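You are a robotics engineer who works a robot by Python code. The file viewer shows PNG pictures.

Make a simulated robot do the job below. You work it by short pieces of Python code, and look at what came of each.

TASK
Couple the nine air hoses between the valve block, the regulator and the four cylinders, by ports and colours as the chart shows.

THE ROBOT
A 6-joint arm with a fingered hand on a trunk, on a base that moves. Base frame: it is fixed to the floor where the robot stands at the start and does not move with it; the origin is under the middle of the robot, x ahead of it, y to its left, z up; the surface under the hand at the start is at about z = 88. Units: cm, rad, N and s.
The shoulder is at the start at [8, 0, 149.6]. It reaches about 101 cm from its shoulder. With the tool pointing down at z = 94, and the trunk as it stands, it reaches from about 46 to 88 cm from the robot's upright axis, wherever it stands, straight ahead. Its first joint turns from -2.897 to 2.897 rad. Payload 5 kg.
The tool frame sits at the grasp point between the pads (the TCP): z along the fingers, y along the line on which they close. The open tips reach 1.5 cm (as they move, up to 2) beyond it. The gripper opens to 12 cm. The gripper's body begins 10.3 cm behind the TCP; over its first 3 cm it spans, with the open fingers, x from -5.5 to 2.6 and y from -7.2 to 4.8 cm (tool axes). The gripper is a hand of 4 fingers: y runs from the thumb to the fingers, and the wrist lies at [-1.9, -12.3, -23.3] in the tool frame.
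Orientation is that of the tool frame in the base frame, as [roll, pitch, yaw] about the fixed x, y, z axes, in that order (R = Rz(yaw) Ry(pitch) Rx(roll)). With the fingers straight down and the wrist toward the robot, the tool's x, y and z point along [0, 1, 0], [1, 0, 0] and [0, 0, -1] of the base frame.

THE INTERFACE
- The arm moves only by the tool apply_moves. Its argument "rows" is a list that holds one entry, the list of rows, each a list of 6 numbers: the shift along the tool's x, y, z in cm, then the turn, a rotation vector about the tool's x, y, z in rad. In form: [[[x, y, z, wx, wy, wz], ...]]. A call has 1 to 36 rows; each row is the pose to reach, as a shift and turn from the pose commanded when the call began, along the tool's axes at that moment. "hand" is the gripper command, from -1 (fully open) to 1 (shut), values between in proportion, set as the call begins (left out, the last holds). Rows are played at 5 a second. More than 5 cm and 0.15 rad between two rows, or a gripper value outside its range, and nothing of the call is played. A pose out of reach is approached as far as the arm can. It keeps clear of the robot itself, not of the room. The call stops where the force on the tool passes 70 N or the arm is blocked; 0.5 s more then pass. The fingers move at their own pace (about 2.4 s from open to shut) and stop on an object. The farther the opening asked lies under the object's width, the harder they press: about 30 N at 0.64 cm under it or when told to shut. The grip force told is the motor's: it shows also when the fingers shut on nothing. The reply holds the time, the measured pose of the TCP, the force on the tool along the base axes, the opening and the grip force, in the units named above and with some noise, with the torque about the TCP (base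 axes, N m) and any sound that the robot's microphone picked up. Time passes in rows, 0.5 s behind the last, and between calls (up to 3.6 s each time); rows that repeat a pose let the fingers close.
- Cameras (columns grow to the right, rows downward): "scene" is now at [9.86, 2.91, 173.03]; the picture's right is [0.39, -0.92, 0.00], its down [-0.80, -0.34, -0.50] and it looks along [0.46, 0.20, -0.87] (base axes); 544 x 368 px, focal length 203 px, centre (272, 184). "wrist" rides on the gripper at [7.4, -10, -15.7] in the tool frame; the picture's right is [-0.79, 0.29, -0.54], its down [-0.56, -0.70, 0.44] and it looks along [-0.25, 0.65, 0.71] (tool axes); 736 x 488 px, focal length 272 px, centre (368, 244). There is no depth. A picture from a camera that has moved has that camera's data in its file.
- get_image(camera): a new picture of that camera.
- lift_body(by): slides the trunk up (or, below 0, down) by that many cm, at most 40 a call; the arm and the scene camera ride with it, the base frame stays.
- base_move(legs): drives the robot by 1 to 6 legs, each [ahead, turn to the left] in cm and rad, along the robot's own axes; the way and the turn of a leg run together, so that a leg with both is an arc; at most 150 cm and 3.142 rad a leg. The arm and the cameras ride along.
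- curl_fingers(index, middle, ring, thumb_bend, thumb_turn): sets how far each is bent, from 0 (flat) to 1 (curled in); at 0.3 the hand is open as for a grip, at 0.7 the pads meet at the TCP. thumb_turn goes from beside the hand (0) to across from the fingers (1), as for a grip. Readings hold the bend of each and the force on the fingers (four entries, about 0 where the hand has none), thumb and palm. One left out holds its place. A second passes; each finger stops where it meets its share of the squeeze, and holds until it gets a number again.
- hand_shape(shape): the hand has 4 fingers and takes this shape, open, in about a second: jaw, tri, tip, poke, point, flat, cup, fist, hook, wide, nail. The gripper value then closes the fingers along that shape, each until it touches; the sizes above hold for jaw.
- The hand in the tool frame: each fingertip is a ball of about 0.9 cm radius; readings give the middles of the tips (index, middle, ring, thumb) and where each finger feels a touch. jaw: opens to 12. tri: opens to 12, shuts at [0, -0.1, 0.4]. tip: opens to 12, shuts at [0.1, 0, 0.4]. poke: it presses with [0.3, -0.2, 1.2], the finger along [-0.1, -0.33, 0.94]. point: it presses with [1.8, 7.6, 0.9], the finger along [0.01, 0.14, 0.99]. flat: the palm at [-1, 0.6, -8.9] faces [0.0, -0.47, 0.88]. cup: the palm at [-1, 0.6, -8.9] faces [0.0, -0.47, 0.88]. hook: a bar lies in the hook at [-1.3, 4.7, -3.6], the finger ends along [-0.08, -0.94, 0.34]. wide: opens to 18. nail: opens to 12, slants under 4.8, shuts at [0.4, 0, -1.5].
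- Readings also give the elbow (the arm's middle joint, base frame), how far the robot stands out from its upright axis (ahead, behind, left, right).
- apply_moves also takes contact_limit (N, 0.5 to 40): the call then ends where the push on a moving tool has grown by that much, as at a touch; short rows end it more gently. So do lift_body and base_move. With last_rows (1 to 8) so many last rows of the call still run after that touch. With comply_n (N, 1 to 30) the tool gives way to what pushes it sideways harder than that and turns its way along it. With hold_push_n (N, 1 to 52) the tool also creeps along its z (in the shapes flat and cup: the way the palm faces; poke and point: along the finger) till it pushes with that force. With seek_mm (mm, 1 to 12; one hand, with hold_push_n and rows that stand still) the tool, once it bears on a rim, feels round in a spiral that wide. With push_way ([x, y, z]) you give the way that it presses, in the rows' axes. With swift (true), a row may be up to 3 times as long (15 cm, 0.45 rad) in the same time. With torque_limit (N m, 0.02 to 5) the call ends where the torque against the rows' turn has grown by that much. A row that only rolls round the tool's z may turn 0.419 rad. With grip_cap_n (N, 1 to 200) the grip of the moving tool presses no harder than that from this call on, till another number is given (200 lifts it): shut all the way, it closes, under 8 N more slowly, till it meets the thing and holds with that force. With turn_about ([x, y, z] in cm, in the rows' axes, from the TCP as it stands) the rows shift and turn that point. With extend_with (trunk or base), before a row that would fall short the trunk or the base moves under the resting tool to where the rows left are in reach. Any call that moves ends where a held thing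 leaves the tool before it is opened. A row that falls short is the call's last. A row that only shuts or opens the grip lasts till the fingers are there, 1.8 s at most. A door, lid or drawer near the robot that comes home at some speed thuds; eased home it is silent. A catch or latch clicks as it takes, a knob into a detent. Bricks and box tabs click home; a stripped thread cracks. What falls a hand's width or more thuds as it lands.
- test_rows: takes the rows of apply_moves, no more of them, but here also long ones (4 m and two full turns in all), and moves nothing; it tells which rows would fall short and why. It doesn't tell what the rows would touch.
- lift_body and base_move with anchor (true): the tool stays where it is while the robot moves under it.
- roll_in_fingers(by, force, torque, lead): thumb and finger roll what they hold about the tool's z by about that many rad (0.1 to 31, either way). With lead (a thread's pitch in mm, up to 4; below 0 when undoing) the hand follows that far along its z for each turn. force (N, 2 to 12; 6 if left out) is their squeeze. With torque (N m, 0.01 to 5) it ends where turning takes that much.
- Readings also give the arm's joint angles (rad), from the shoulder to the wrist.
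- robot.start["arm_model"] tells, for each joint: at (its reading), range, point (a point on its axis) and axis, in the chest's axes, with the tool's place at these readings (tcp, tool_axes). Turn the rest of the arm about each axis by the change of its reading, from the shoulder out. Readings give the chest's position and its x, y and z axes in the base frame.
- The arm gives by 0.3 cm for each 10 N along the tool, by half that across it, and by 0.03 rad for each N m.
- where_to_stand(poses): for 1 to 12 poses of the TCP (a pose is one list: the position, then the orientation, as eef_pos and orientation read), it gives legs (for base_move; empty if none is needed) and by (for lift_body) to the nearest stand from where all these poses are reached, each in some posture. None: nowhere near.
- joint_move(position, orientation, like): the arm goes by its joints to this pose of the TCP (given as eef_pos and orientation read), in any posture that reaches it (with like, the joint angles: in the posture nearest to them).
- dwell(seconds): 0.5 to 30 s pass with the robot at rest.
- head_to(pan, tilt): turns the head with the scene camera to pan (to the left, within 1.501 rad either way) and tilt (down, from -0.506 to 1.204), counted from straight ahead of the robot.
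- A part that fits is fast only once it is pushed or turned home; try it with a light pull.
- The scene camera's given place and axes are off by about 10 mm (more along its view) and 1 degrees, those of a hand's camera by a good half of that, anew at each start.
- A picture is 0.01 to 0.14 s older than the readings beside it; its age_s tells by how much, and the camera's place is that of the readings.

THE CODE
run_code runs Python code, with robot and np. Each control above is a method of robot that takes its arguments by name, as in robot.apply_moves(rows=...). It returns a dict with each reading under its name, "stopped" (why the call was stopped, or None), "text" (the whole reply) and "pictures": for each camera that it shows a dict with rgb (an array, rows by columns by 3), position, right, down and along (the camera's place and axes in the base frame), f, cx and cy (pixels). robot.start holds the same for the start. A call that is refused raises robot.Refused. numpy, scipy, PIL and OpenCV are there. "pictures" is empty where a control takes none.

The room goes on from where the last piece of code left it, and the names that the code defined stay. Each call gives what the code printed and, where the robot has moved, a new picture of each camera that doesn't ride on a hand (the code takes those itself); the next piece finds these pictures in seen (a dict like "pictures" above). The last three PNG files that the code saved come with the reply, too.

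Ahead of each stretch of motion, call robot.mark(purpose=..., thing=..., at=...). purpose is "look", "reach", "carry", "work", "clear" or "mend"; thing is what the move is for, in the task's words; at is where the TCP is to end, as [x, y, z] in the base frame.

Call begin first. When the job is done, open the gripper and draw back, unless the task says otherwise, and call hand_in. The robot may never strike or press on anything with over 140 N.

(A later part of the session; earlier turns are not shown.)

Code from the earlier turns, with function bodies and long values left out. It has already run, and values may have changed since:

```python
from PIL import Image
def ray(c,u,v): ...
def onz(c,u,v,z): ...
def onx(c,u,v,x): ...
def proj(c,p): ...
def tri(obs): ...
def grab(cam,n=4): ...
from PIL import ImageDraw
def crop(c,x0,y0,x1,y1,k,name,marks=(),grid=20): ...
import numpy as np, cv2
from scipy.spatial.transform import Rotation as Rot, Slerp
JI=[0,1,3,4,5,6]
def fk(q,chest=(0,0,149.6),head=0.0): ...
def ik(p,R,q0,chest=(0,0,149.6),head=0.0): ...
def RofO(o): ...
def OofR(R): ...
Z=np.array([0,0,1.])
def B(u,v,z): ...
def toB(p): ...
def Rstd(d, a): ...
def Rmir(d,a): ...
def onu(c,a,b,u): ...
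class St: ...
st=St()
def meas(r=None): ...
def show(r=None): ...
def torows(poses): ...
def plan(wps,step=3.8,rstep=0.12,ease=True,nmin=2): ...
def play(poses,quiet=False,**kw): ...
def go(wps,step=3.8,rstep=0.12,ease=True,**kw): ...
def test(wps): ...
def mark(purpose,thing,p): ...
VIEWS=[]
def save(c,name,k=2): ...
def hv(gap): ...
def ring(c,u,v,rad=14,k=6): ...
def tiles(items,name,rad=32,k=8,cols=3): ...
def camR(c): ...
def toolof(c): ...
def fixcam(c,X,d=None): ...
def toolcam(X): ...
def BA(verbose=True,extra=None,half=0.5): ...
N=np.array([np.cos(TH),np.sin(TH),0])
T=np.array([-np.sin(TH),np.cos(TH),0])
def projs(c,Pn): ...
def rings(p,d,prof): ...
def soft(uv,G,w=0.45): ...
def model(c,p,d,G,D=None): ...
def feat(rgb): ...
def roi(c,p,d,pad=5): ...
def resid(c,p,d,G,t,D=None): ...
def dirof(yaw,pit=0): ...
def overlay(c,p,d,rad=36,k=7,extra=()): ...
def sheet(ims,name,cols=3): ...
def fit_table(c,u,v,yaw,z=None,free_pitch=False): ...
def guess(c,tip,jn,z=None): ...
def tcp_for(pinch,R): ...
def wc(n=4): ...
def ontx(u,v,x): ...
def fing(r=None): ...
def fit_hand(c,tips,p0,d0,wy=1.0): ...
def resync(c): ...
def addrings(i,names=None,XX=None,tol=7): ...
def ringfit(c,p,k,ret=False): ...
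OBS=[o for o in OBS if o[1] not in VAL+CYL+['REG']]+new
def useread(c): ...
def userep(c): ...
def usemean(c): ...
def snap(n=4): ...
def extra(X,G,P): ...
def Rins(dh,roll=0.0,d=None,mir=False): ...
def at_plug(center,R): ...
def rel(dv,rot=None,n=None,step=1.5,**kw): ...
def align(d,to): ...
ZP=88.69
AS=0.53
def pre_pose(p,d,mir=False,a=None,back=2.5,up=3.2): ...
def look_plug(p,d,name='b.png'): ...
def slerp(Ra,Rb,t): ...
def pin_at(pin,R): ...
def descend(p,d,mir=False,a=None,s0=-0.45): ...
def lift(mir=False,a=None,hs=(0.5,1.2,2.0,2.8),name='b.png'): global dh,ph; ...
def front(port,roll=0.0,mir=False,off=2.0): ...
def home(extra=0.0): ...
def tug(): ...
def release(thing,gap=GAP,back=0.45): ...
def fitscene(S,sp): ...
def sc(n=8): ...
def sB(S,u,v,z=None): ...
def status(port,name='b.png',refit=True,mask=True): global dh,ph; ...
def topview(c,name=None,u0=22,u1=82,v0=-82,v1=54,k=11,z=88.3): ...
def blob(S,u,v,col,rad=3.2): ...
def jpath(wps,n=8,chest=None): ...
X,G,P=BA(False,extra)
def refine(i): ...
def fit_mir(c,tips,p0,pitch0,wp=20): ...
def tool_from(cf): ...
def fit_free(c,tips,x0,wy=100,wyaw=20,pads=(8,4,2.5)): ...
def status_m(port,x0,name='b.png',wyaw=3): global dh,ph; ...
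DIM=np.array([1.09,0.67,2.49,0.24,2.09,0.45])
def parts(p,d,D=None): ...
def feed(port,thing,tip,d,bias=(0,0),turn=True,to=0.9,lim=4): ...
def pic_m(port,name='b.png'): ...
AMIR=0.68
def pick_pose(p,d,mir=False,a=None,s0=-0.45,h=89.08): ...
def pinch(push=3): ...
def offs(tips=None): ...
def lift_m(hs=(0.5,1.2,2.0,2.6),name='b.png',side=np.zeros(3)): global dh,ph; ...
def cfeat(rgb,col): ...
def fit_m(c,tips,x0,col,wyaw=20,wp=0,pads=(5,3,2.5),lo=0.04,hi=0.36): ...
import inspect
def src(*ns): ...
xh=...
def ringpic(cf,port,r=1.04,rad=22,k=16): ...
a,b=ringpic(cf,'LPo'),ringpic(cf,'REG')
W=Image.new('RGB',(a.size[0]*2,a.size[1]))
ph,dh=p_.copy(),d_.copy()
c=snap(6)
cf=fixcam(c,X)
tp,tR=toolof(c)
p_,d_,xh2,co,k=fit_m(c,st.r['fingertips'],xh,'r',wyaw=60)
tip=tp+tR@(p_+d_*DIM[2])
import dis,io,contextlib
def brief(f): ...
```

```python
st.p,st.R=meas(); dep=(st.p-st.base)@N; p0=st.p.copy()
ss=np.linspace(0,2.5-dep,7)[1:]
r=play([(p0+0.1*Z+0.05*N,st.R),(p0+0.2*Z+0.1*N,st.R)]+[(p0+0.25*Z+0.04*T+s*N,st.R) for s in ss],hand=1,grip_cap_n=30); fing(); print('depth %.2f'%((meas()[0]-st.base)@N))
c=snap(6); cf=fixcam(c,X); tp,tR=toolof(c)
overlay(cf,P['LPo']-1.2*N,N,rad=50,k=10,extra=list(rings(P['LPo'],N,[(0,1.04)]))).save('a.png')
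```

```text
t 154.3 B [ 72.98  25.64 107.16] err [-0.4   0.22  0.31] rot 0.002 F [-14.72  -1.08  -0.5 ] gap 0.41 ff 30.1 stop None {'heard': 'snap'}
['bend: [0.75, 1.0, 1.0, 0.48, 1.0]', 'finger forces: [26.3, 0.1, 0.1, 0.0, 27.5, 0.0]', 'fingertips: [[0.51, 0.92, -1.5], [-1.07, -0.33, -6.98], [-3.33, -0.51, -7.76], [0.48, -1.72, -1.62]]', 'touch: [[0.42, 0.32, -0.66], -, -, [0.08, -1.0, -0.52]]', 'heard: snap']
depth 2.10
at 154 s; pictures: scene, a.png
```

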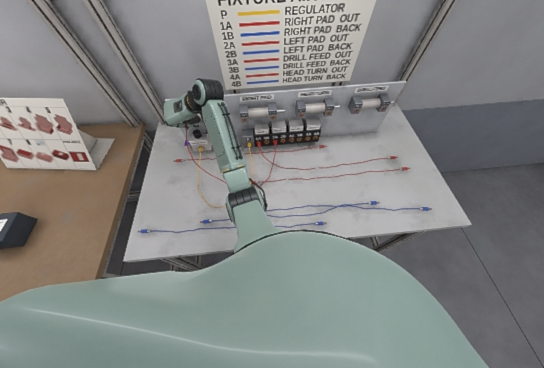

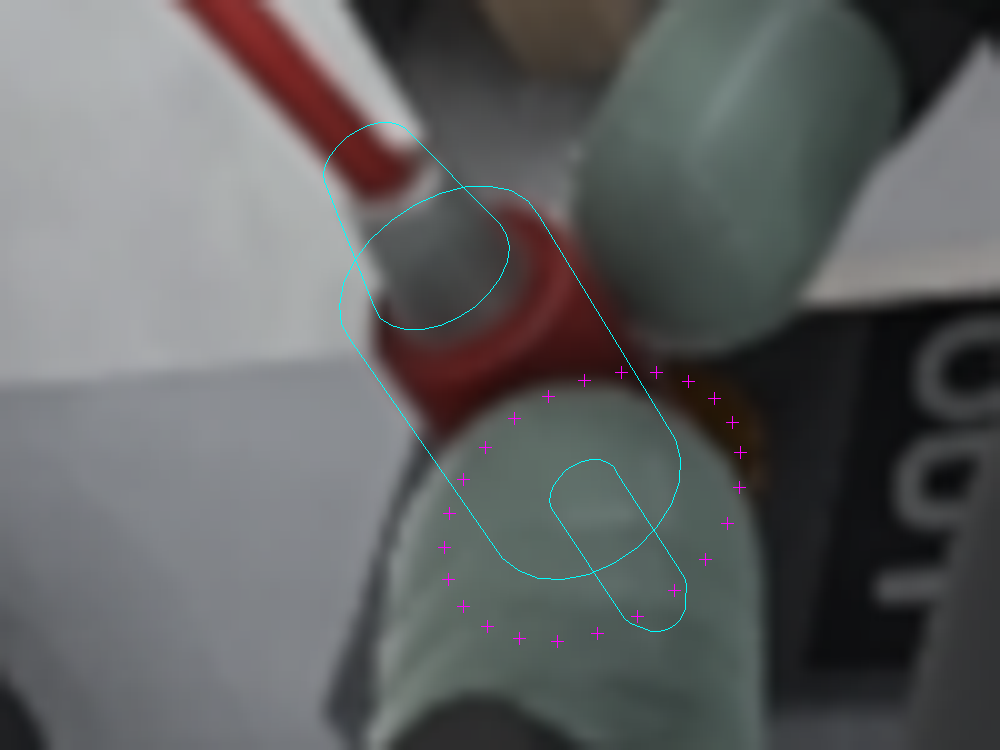

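```python
r=tug(); fing(); print('depth %.2f'%((meas()[0]-st.base)@N))
c=snap(4); cf=fixcam(c,X)
overlay(cf,P['LPo']-1.2*N,N,rad=50,k=10,extra=list(rings(P['LPo'],N,[(0,1.04)]))).save('a.png')
```

```text
t 155.5 B [ 72.41  25.56 107.08] err [0.6  0.14 0.23] rot 0.007 F [ 7.25 -0.08  4.5 ] gap 0.21 ff 29.8 stop None {}
['bend: [0.74, 1.0, 1.0, 0.48, 1.0]', 'finger forces: [22.5, 0.1, 0.0, 0.0, 22.7, 0.2]', 'fingertips: [[0.45, 1.0, -1.29], [-1.07, -0.33, -6.98], [-3.33, -0.51, -7.76], [0.04, -1.4, -1.81]]', 'touch: [[0.6, 0.46, -0.57], -, -, [0.68, -0.82, -0.85]]']
depth 1.53
at 156 s; pictures: scene, a.png
```

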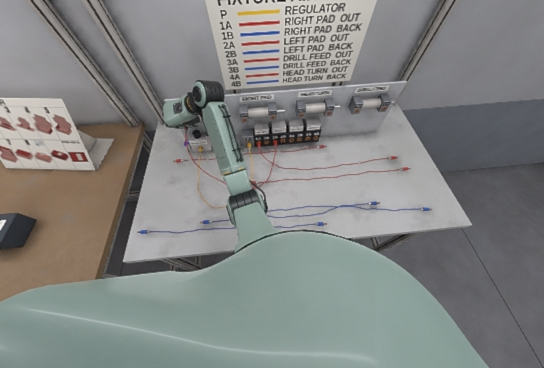

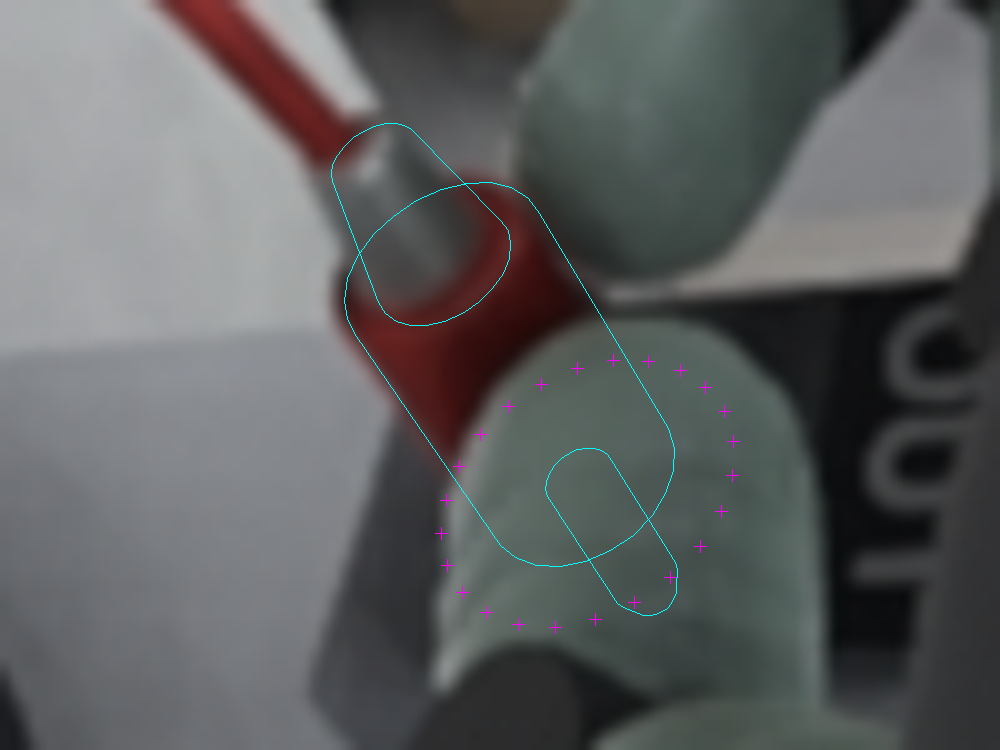

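```python
r=release('2A hose at LEFT PAD OUT',back=0.55); show()
c=snap(4); cf=fixcam(c,X)
overlay(cf,P['LPo']-1.2*N,N,rad=50,k=10,extra=list(rings(P['LPo'],N,[(0,1.04)]))).save('a.png')
S=sc(); topview(S,'c.png')
for nm,(u,v) in {'b3L':(38.3,44.5),'b2L':(39.6,21.3),'b1L':(40.7,1.5)}.items():
    b=blob(S,u,v,'b'); print(nm,b)
    p=B(b[0],b[1],ZP); d=dirof(np.pi/2)
    pp,Rp=pre_pose(p,d); t,R=pick_pose(p,d)
    wps=[(st.p-4*N+2*Z,st.R),(pp+8*Z,Rp),(pp,Rp),(t,R)]
    jpath(wps,3); test(wps)
```

```text
gap 2.6
t 156.8 B [ 72.52  25.58 106.9 ] err [0. 0. 0.] rot 0.000 F [ 0.69  0.65 -0.8 ] gap 2.6 ff 0.1 stop None {}
b3L [38.1  44.22 88.69]
0 [-0.76  0.64  1.58  0.6  -1.52 -1.31] 0.0 elbow [ 34.   3. 110.] wrist [ 62.  11. 127.] cam [ 57.  13. 117.]
7 [-1.01  0.31  2.16  0.3  -1.57 -0.38] 0.0 elbow [ 21.   4. 102.] wrist [ 42.  16. 127.] cam [ 37.  24. 119.]
14 [-1.47  0.14  2.2  -0.24 -1.5   0.73] 0.0 elbow [ 12.   4. 100.] wrist [ 28.  26. 121.] cam [ 27.  38. 119.]
21 [-1.57  0.05  1.84 -0.37 -1.17  1.27] 0.0 elbow [10.  1. 99.] wrist [ 26.  31. 107.] cam [ 27.  42. 106.]
every row is in reach
fingertips at the last pose, as now bent (base frame): [[14.6, 57.9, 88.9], [14.2, 53.5, 92.2], [14.8, 51.2, 91.8], [10.7, 55.5, 88.9]]
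b2L [39.52 21.02 88.69]
0 [-0.76  0.64  1.58  0.6  -1.52 -1.31] 0.0 elbow [ 34.   3. 110.] wrist [ 62.  11. 127.] cam [ 57.  13. 117.]
7 [-0.83  0.27  2.23  0.43 -1.64 -0.47] 0.0 elbow [ 21.   1. 102.] wrist [ 43.   8. 127.] cam [ 37.  16. 119.]
14 [-0.89 -0.16  2.54  0.21 -1.53  0.32] 0.0 elbow [ 5. -5. 99.] wrist [ 29.   5. 121.] cam [ 28.  17. 119.]
21 [-1.01 -0.35  2.22  0.07 -1.06  0.69] 0.0 elbow [ -2.  -9. 100.] wrist [ 27.   8. 107.] cam [ 29.  19. 106.]
every row is in reach
fingertips at the last pose, as now bent (base frame): [[27.0, 38.2, 88.9], [26.5, 33.8, 92.2], [27.1, 31.5, 91.8], [23.0, 35.8, 89.0]]
b1L [38.9   3.89 88.69]
0 [-0.76  0.64  1.58  0.6  -1.52 -1.31] 0.0 elbow [ 34.   3. 110.] wrist [ 62.  11. 127.] cam [ 57.  13. 117.]
7 [-0.69  0.24  2.28  0.54 -1.69 -0.53] 0.0 elbow [ 20.  -1. 101.] wrist [ 43.   3. 127.] cam [ 37.  11. 119.]
14 [-0.19 -0.19  2.57  0.69 -1.74 -0.11] 0.0 elbow [ 3. -3. 99.] wrist [ 28. -11. 121.] cam [ 27.   1. 119.]
21 [-0.22 -0.42  2.27  0.61 -1.3  -0.1 ] 0.0 elbow [ -6.  -0. 101.] wrist [ 27. -10. 107.] cam [ 28.   2. 106.]
would fall short: row 14, 15, 16, 19, 20, 21, 22 (row 14: joint 3 at its end (1 is at the shoulder); short by 0.8 cm and 0.035 rad; no clear posture reaches the last pose from here; it does with the base -10.0 cm ahead and 0.0 to the left; it does with the tool turned by [-0.105, 0.192, 0.14] rad about the base axes; with extend_with the robot looks for a place from which the rows are in reach)
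fingertips at the last pose, as now bent (base frame): [[34.6, 22.9, 88.9], [34.1, 18.4, 92.2], [34.7, 16.1, 91.8], [30.7, 20.4, 89.0]]
at 157 s; pictures: scene, a.png, c.png
```

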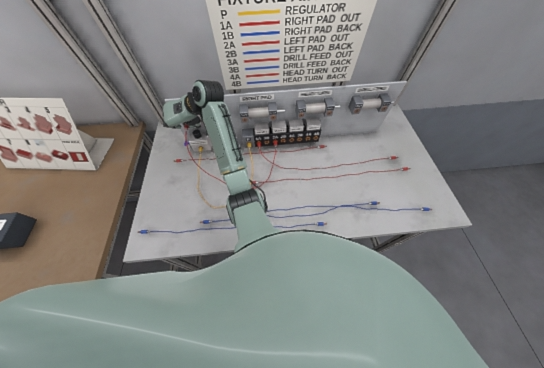

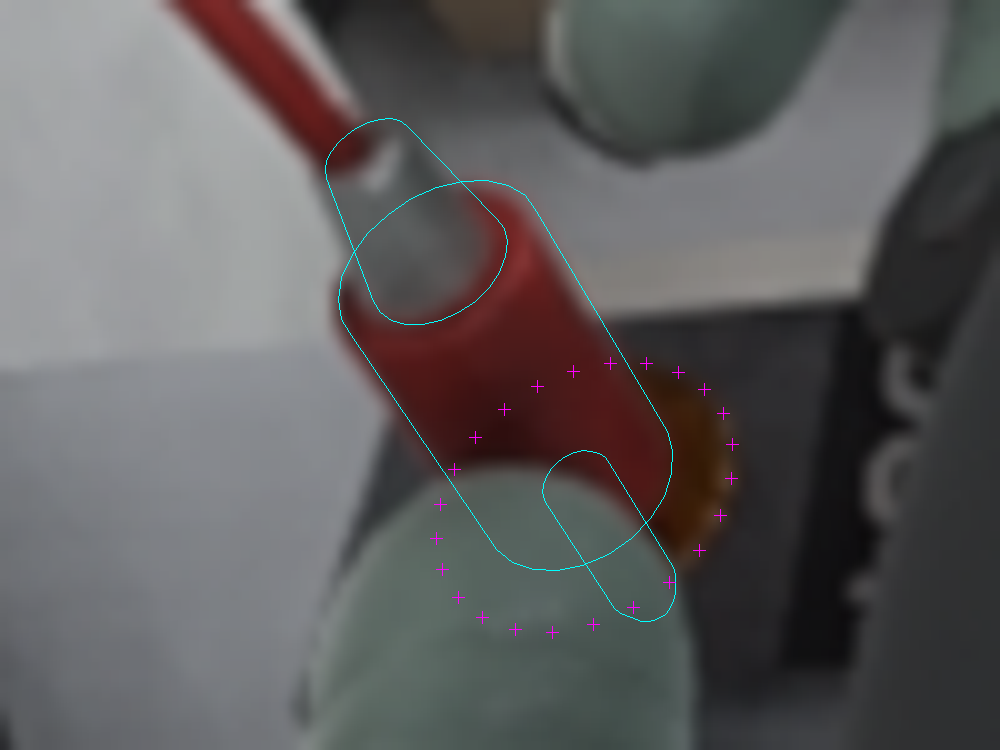

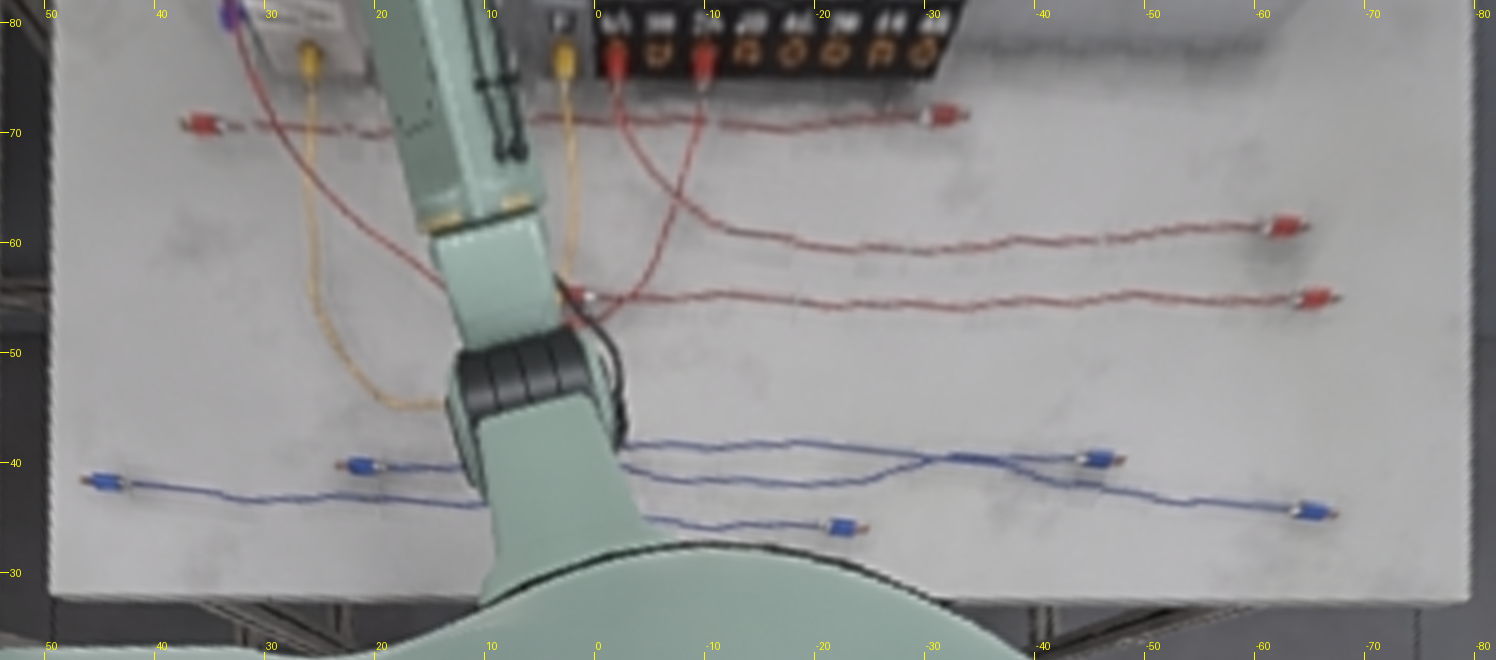

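```python
print(len(VIEWS))
ims=[]
q=B(76,29.5,93)
for i,v in enumerate(VIEWS):
    cf_=fixcam(v,X); z=(q-cf_['position'])@cf_['along']
    if z<3: continue
    uv=projs(cf_,[q])[0]
    if 10<uv[0]<726 and 10<uv[1]<478:
        rad=int(np.clip(272*7/z,20,90)); x0,y0=int(uv[0])-rad,int(uv[1])-rad
        im=Image.fromarray(v['rgb']).crop((x0,y0,x0+2*rad,y0+2*rad)).resize((300,300),Image.BICUBIC); ImageDraw.Draw(im).text((4,4),'%d %.0f'%(i,z),fill=(255,255,0)); ims.append(im)
print(len(ims)); ims=ims[-20:]
W=Image.new('RGB',(1500,300*((len(ims)+4)//5)))
for j,im in enumerate(ims): W.paste(im,(300*(j%5),300*(j//5)))
W.save('a.png')
Image.fromarray(robot.start['pictures']['scene']['rgb']).resize((1632,1104),Image.BICUBIC).save('b.png')
```

```text
63
42
at 157 s; pictures: a.png, b.png
```

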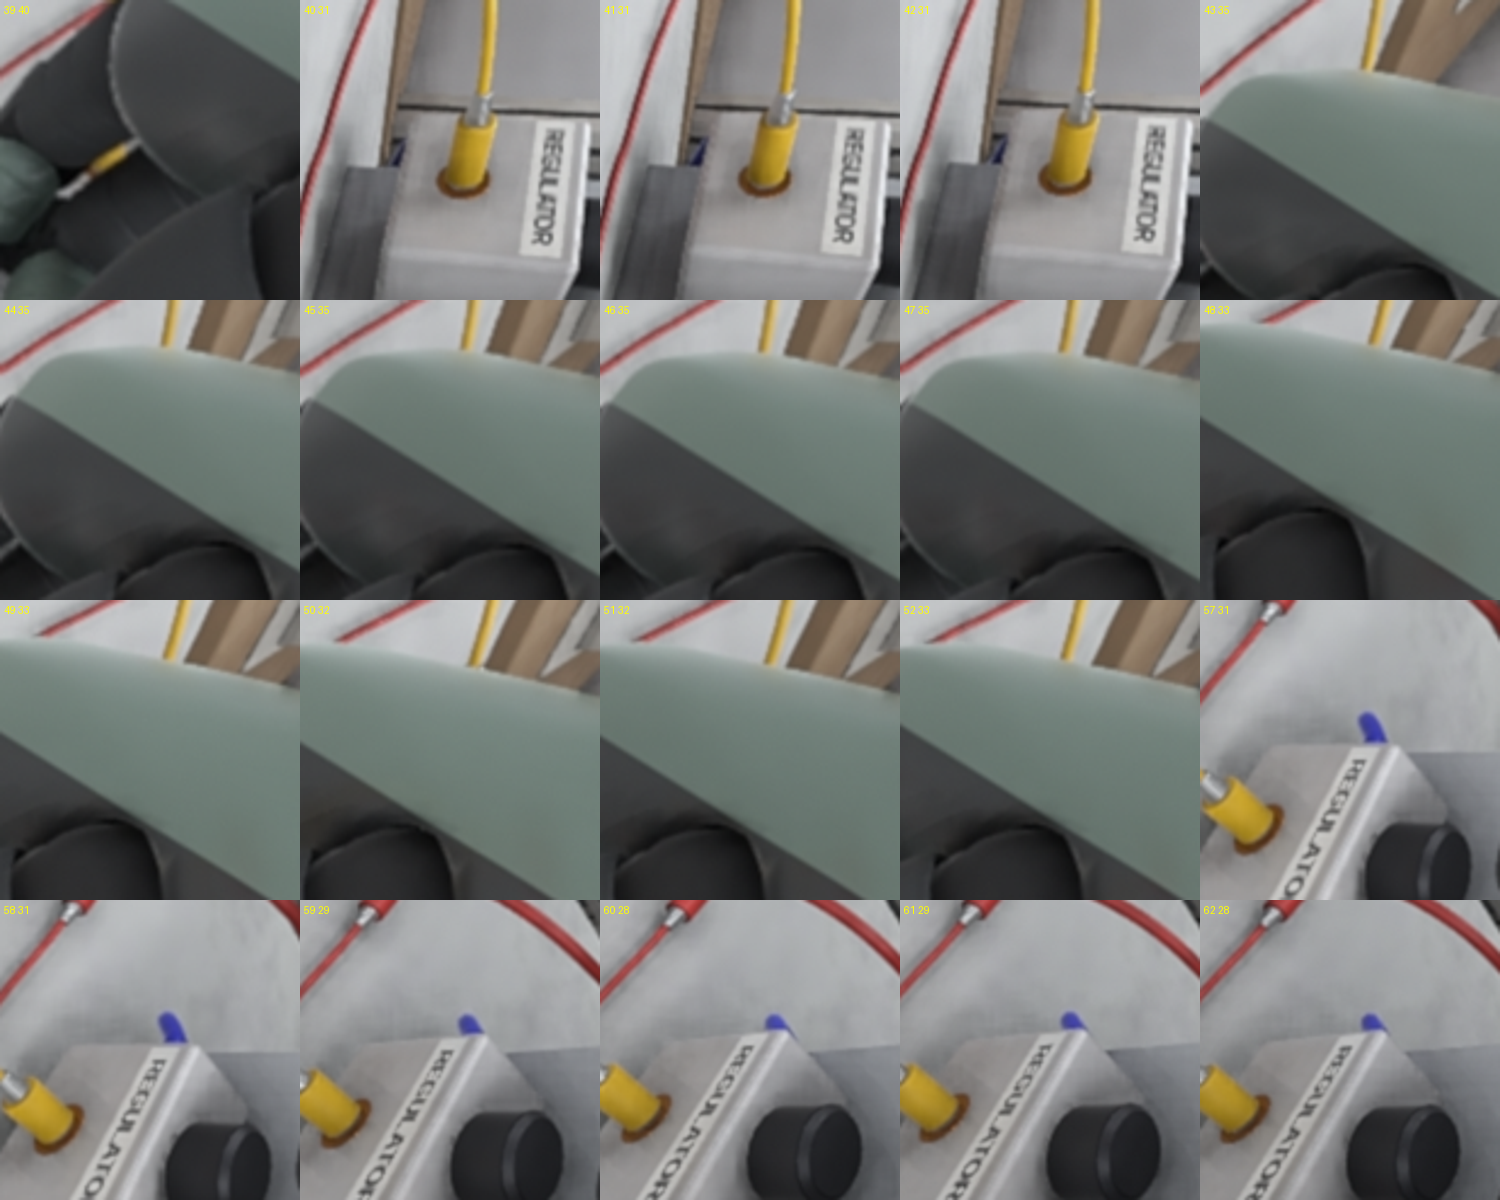

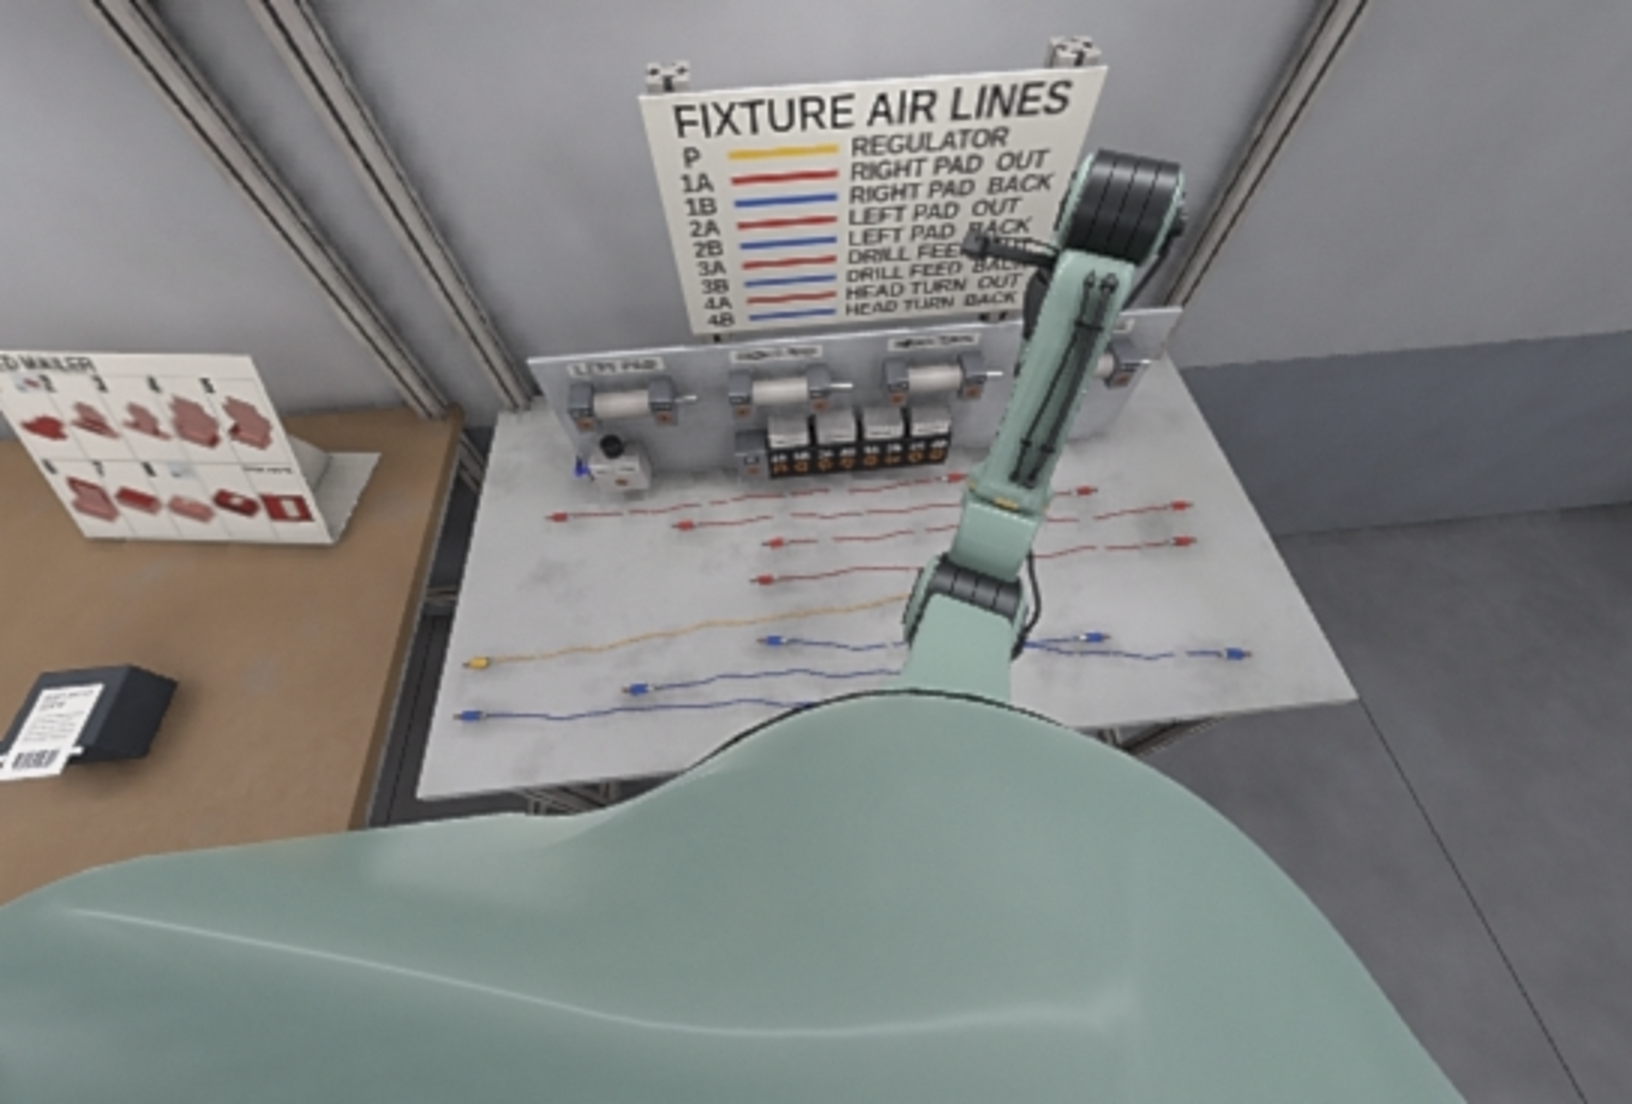

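```python
k=dict(toolcam(X)); k['rgb']=VIEWS[58]['rgb']
def onx(u,v,x):
    d=np.array(k['along'])+np.array(k['right'])*(u-k['cx'])/k['f']+np.array(k['down'])*(v-k['cy'])/k['f']; s=(x-k['position'][0])/d[0]; return k['position']+s*d
tips=np.array([[0.5,1.14,-1.36],[-1.07,-0.33,-6.98],[-3.33,-0.51,-7.76],[0.2,-1.72,-1.65]])
crop(k,320,150,500,440,4,'a.png',marks=projs(k,tips))
print(projs(k,tips))
k2=dict(k); k2['rgb']=VIEWS[62]['rgb']; crop(k2,320,150,500,440,4,'b.png',marks=projs(k,np.array(st.r['fingertips'])))
print(st.r['fingertips'])
```

```text
[[376.46 278.41]
 [460.64 280.36]
 [506.34 303.42]
 [369.56 318.5 ]]
[[0.42, 2.2, -1.37], [-1.11, -0.26, -6.09], [-3.27, -0.88, -6.96], [0.18, -2.4, -1.6]]
at 157 s; pictures: a.png, b.png
```

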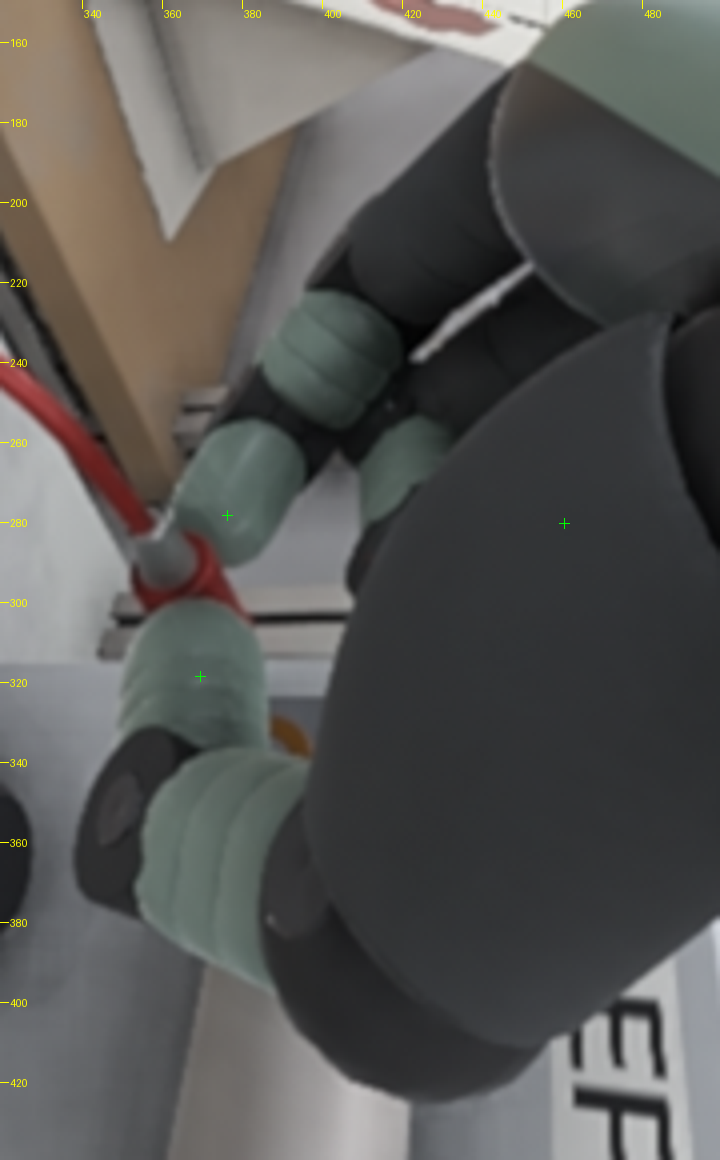

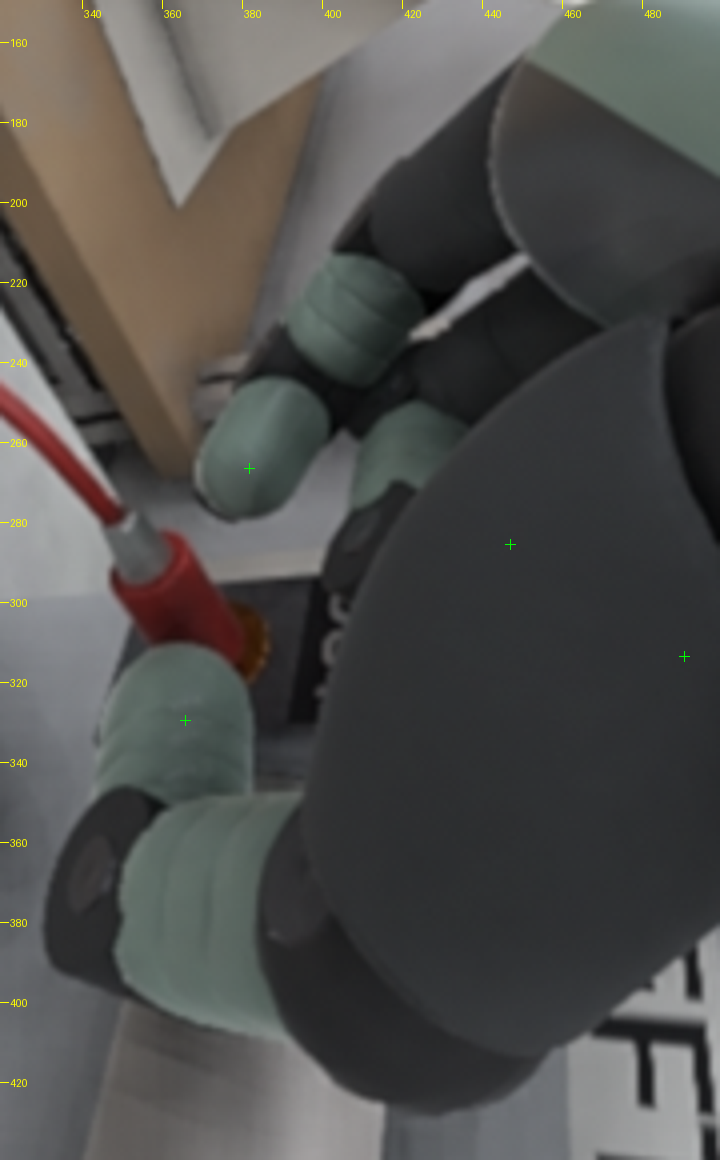

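```python
for nm,uv,xs in [('thIP cap',(349,351),(1.1,1.4,1.7)),('thMCP cap',(394,372),(1.2,1.5,1.9)),('thIP ctr',(360,357),(0.2,0.5)),('ixDIP',(388,253),(0.4,0.7)),('ixPIP',(413,222),(0.4,0.8)),('midPIP',(420,250),(-1.4,)),('midDIP',(418,287),(-1.2,))]:
    print(nm,[onx(*uv,x).round(2).tolist() for x in xs])
print('open')
for nm,uv,xs in [('thIP cap',(343,368),(1.1,1.4,1.7)),('thMCP cap',(393,373),(1.2,1.5,1.9)),('ixDIP',(394,243),(0.4,0.7)),('ixPIP',(419,214),(0.4,0.8))]:
    print(nm,[onx(*uv,x).round(2).tolist() for x in xs])
print(np.linalg.norm(tips[3]-k['position']), (tips[3]-k['position'])@k['along'],(tips[0]-k['position'])@k['along'])
# past standard grips
import re
for t in st.log:
    if 'snap' in t: print([s for s in t.split('\n') if s.startswith(('fingertips','touch','time'))])
```

```text
thIP cap [[1.1, -4.2, -2.38], [1.4, -4.45, -3.03], [1.7, -4.7, -3.68]]
thMCP cap [[1.2, -5.65, -6.59], [1.5, -5.83, -7.03], [1.9, -6.06, -7.6]]
thIP ctr [[0.2, -4.01, -1.93], [0.5, -4.23, -2.52]]
ixDIP [[0.4, 3.5, -1.43], [0.7, 2.92, -2.06]]
ixPIP [[0.4, 5.27, -3.56], [0.8, 4.38, -4.25]]
midPIP [[-1.4, 4.6, -2.51]]
midDIP [[-1.2, 0.75, -3.53]]
open
thIP cap [[1.1, -5.03, -2.39], [1.4, -5.24, -3.04], [1.7, -5.44, -3.69]]
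thMCP cap [[1.2, -5.68, -6.55], [1.5, -5.85, -6.99], [1.9, -6.09, -7.57]]
ixDIP [[0.4, 4.27, -1.82], [0.7, 3.65, -2.43]]
ixPIP [[0.4, 5.76, -4.03], [0.8, 4.84, -4.7]]
16.158713571482313 15.57472699060077 17.564936720514684
['fingertips: [[0.48, 1.18, -1.36], [-1.12, -0.33, -6.99], [-3.23, -0.45, -7.79], [0.01, -1.29, -1.7]]', 'touch: [[0.57, 0.47, -0.64], -, -, [0.25, -0.83, -1.0]]']
['fingertips: [[0.47, 1.15, -1.34], [-1.11, -0.34, -7.05], [-3.31, -0.5, -7.8], [0.0, -1.33, -1.73]]', 'touch: [[0.31, 0.48, -0.69], -, -, [0.15, -0.8, -0.86]]']
['fingertips: [[0.49, 1.17, -1.39], [-1.13, -0.35, -6.93], [-3.28, -0.49, -7.88], [0.08, -1.45, -1.75]]', 'touch: [[0.5, 0.47, -0.8], -, -, [0.48, -0.74, -1.07]]']
['fingertips: [[0.61, 0.91, -1.64], [-1.23, -0.27, -6.89], [-3.4, -0.5, -7.85], [0.32, -1.57, -1.92]]', 'touch: [[0.4, 0.38, -1.8], -, -, [0.32, -0.8, -1.92]]']
['fingertips: [[0.51, 0.92, -1.5], [-1.07, -0.33, -6.98], [-3.33, -0.51, -7.76], [0.48, -1.72, -1.62]]', 'touch: [[0.42, 0.32, -0.66], -, -, [0.08, -1.0, -0.52]]']
at 157 s; pictures: none, as the robot has not moved
```

```python
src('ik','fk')
mid=pin_at(B(52,-15,108),Rstd(N,AS))
def tst(wps):
    r=robot.test_rows(rows=[torows(wps)]); return r['text'].split('\n')[0][:330]
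for nm,(u,v,yaw) in {'b3R':(34,-22.7,-1.57),'b2R':(40.2,-45.6,-1.57),'b1R':(35.5,-64.9,-1.65),'r4R':(54.6,-65.2,-1.57)}.items():
    p=B(u,v,ZP); d=dirof(yaw)
    for mir in (False,True):
        t,R=pick_pose(p,d,mir); m=mid if not mir else pin_at(B(55,-15,108),Rmir(N,AMIR))
        wps=[(st.p-6*N+2*Z,st.R),m,(t+10*Z,R),(t,R)]
        q=np.array(st.r['joint angles']); ch=st.r['chest position']; hd=st.r['robot x, y, heading'][2]
        for (pp,RR) in plan(wps): q,e=ik(pp,RR,q,ch,hd)
        pts=fk(q,ch,hd)[2]
        print(nm,'mir' if mir else 'std',q[JI],round(e,1),'elbow',toB(pts[3]).round(0),'wrist',toB(pts[5]).round(0)); print('    ',tst(wps))
print({k_:v_ for k_,v_ in st.r.items() if k_ not in('text','pictures')})
```

```text
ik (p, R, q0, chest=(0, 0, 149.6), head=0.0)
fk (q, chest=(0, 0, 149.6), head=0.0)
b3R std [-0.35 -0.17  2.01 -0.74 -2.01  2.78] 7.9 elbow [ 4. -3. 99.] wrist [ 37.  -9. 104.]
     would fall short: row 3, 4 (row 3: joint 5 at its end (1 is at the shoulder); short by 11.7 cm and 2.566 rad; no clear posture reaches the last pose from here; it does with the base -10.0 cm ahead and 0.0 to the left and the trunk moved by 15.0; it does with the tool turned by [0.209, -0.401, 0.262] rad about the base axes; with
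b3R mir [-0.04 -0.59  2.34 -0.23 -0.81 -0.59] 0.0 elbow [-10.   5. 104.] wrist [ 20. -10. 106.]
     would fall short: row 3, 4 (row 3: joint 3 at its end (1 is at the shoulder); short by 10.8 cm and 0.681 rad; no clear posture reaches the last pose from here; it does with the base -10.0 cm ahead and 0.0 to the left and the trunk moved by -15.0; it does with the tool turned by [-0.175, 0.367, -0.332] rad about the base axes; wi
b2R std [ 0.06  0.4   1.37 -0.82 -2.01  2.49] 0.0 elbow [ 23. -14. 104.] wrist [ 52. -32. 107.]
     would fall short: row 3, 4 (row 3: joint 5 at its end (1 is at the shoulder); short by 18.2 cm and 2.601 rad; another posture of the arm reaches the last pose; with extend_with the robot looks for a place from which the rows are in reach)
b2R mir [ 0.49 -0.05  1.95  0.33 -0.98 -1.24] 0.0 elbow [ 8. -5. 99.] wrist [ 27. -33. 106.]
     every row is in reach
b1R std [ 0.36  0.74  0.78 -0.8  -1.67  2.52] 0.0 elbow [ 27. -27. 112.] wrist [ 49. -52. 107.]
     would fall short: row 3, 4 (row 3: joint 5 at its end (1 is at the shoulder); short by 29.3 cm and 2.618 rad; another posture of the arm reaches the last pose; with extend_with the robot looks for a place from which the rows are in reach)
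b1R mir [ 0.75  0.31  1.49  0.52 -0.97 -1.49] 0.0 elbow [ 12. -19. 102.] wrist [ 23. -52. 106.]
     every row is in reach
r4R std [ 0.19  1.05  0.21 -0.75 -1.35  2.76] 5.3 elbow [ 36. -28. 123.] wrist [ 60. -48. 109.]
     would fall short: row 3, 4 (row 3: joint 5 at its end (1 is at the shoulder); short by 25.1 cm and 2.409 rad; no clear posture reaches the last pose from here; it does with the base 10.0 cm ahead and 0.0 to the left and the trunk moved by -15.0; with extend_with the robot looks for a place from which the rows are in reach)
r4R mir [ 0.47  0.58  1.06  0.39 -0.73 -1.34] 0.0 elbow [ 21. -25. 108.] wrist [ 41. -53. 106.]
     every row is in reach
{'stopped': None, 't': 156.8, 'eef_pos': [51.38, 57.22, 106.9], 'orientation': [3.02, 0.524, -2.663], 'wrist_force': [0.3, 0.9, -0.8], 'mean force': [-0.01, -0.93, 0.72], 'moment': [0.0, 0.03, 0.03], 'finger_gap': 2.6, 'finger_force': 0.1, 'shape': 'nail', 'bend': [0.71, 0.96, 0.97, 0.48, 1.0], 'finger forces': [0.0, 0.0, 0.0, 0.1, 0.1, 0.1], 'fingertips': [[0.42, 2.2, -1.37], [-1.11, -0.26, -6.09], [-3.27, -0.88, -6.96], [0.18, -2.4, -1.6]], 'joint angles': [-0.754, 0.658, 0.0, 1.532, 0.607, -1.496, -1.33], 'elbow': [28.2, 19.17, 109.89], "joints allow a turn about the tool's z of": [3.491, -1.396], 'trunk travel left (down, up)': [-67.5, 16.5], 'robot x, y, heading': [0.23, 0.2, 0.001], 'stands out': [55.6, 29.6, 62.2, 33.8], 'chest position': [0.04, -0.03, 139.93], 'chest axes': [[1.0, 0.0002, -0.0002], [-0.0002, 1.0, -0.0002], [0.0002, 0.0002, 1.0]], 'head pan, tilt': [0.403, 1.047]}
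at 157 s; pictures: scene
```

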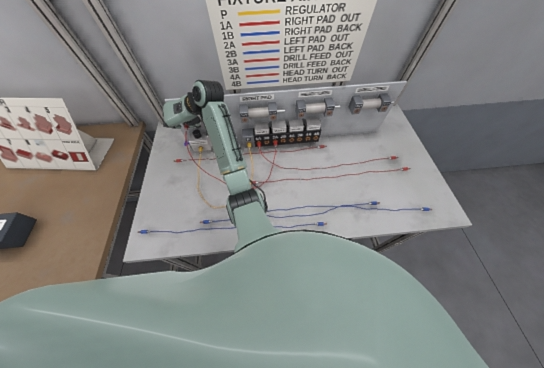

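```python
lim=np.array(robot.start['arm_model']['range'])
def solve(t,R,back,zc,q0):
    best=None
    for qq in q0:
        q,e=ik(t,R,np.array(qq,float),(-back,0,zc),0.0)
        if best is None or e<best[1]: best=(q,e)
    return best
qs=[[0.06,0.4,0,1.37,-0.82,-1.9,2.49],[0,0.5,0,1.5,0,-1.5,1.0]]
t,R=pick_pose(B(34,-22.7,ZP),dirof(-1.57)); t2,R2=pin_at(P['2B']-1.5*N,Rot.from_rotvec(N*0.25).as_matrix()@Rstd(N,AS)); t3,R3=pick_pose(B(34,-22.7,ZP),dirof(-1.57),True)
for back in (0,5,10,15,20):
    for zc in (130,140,150,156):
        q,e=solve(t,R,back,zc,qs); q2,e2=solve(t2,R2,back,zc,qs[::-1]); q3,e3=solve(t3,R3,back,zc,[[0,-0.3,0,2.0,0,-0.9,-0.8]])
        print(back,zc,'std',q[JI],round(e,1),'| 2B',q2[3].round(2),round(e2,1),'| mir',q3[JI][:3],round(e3,1))
```

```text
0 130 std [-0.35 -0.21  2.27 -0.88 -2.01  2.56] 11.3 | 2B 1.75 0.0 | mir [-0.08 -0.52  2.57] 1.3
0 140 std [-0.35 -0.17  2.   -0.74 -2.01  2.78] 7.8 | 2B 1.6 0.0 | mir [-0.04 -0.59  2.34] 0.0
0 150 std [-0.36 -0.05  1.63 -0.63 -2.01  2.98] 3.5 | 2B 1.36 0.0 | mir [-0.04 -0.57  2.04] 0.0
0 156 std [-0.34  0.05  1.4  -0.57 -2.01  3.  ] 1.4 | 2B 1.17 0.0 | mir [-0.04 -0.52  1.83] 0.0
5 130 std [-0.34 -0.07  2.12 -0.93 -2.01  2.52] 10.8 | 2B 1.58 0.0 | mir [-0.03 -0.35  2.52] 0.0
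5 140 std [-0.32 -0.03  1.85 -0.77 -2.01  2.75] 7.2 | 2B 1.42 0.0 | mir [-0.03 -0.44  2.27] 0.0
5 150 std [-0.32  0.1   1.46 -0.65 -2.01  2.96] 2.7 | 2B 1.16 0.0 | mir [-0.03 -0.44  1.97] 0.0
5 156 std [-0.31  0.17  1.24 -0.58 -1.97  3.  ] 1.2 | 2B 0.93 0.0 | mir [-0.03 -0.41  1.77] 0.0
10 130 std [-0.32  0.08  1.96 -0.95 -2.01  2.51] 10.0 | 2B 1.38 0.0 | mir [-0.03 -0.21  2.42] 0.0
10 140 std [-0.3   0.12  1.67 -0.78 -2.01  2.75] 6.4 | 2B 1.2 0.0 | mir [-0.03 -0.31  2.18] 0.0
10 150 std [-0.29  0.27  1.25 -0.64 -2.01  2.97] 1.4 | 2B 0.9 0.0 | mir [-0.03 -0.32  1.89] 0.0
10 156 std [-0.27  0.3   1.06 -0.58 -1.91  3.  ] 1.3 | 2B 0.56 0.0 | mir [-0.03 -0.29  1.69] 0.0
15 130 std [-0.29  0.22  1.77 -0.95 -2.01  2.52] 9.2 | 2B 1.13 0.0 | mir [-0.02 -0.09  2.3 ] 0.0
15 140 std [-0.27  0.29  1.45 -0.78 -2.01  2.77] 5.3 | 2B 0.92 0.0 | mir [-0.02 -0.18  2.08] 0.0
15 150 std [-0.26  0.43  1.02 -0.62 -1.99  2.99] 0.0 | 2B 0.41 0.0 | mir [-0.02 -0.2   1.8 ] 0.0
15 156 std [-0.25  0.44  0.85 -0.58 -1.82  3.  ] 1.7 | 2B 0.21 2.4 | mir [-0.02 -0.17  1.59] 0.0
20 130 std [-0.27  0.38  1.55 -0.92 -2.01  2.57] 8.1 | 2B 0.8 0.0 | mir [-0.02  0.03  2.17] 0.0
20 140 std [-0.25  0.51  1.11 -0.74 -2.01  2.84] 3.6 | 2B 0.4 0.0 | mir [-0.02 -0.06  1.96] 0.0
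20 150 std [-0.24  0.59  0.77 -0.61 -1.88  3.  ] 0.6 | 2B 0.21 3.2 | mir [-0.02 -0.08  1.68] 0.0
20 156 std [-0.22  0.58  0.64 -0.57 -1.71  3.  ] 2.7 | 2B 0.21 6.0 | mir [-0.02 -0.05  1.48] 0.0
at 157 s; pictures: none, as the robot has not moved
```

```python
p=B(38.1,44.25,ZP); d=dirof(np.pi/2-0.06)
pp,Rp=pre_pose(p,d); R0=st.R
mark('reach','blue hose for 2B',pick_pose(p,d)[0])
wps=[(st.p-1.5*N+2.2*Z,R0),(st.p-7*N+5*Z+2*T,slerp(R0,Rp,0.1)),(B(47,39,104),slerp(R0,Rp,0.7)),(pp+3*Z,Rp),(pp,Rp)]
r=go(wps)
c,p,d=look_plug(p,d); save(c,'a.png',2)
```

```text
t 161.2 B [38.33 41.73 90.75] err [ 0.23 -0.01 -0.01] rot 0.007 F [-0.47  0.6   0.2 ] gap 2.54 ff 0.0 stop None {}
plug [38.27 44.36  1.51 -0.  ] cost 3.9 moved [0.17 0.11 0.  ]
at 161 s; pictures: scene, b.png, a.png
```

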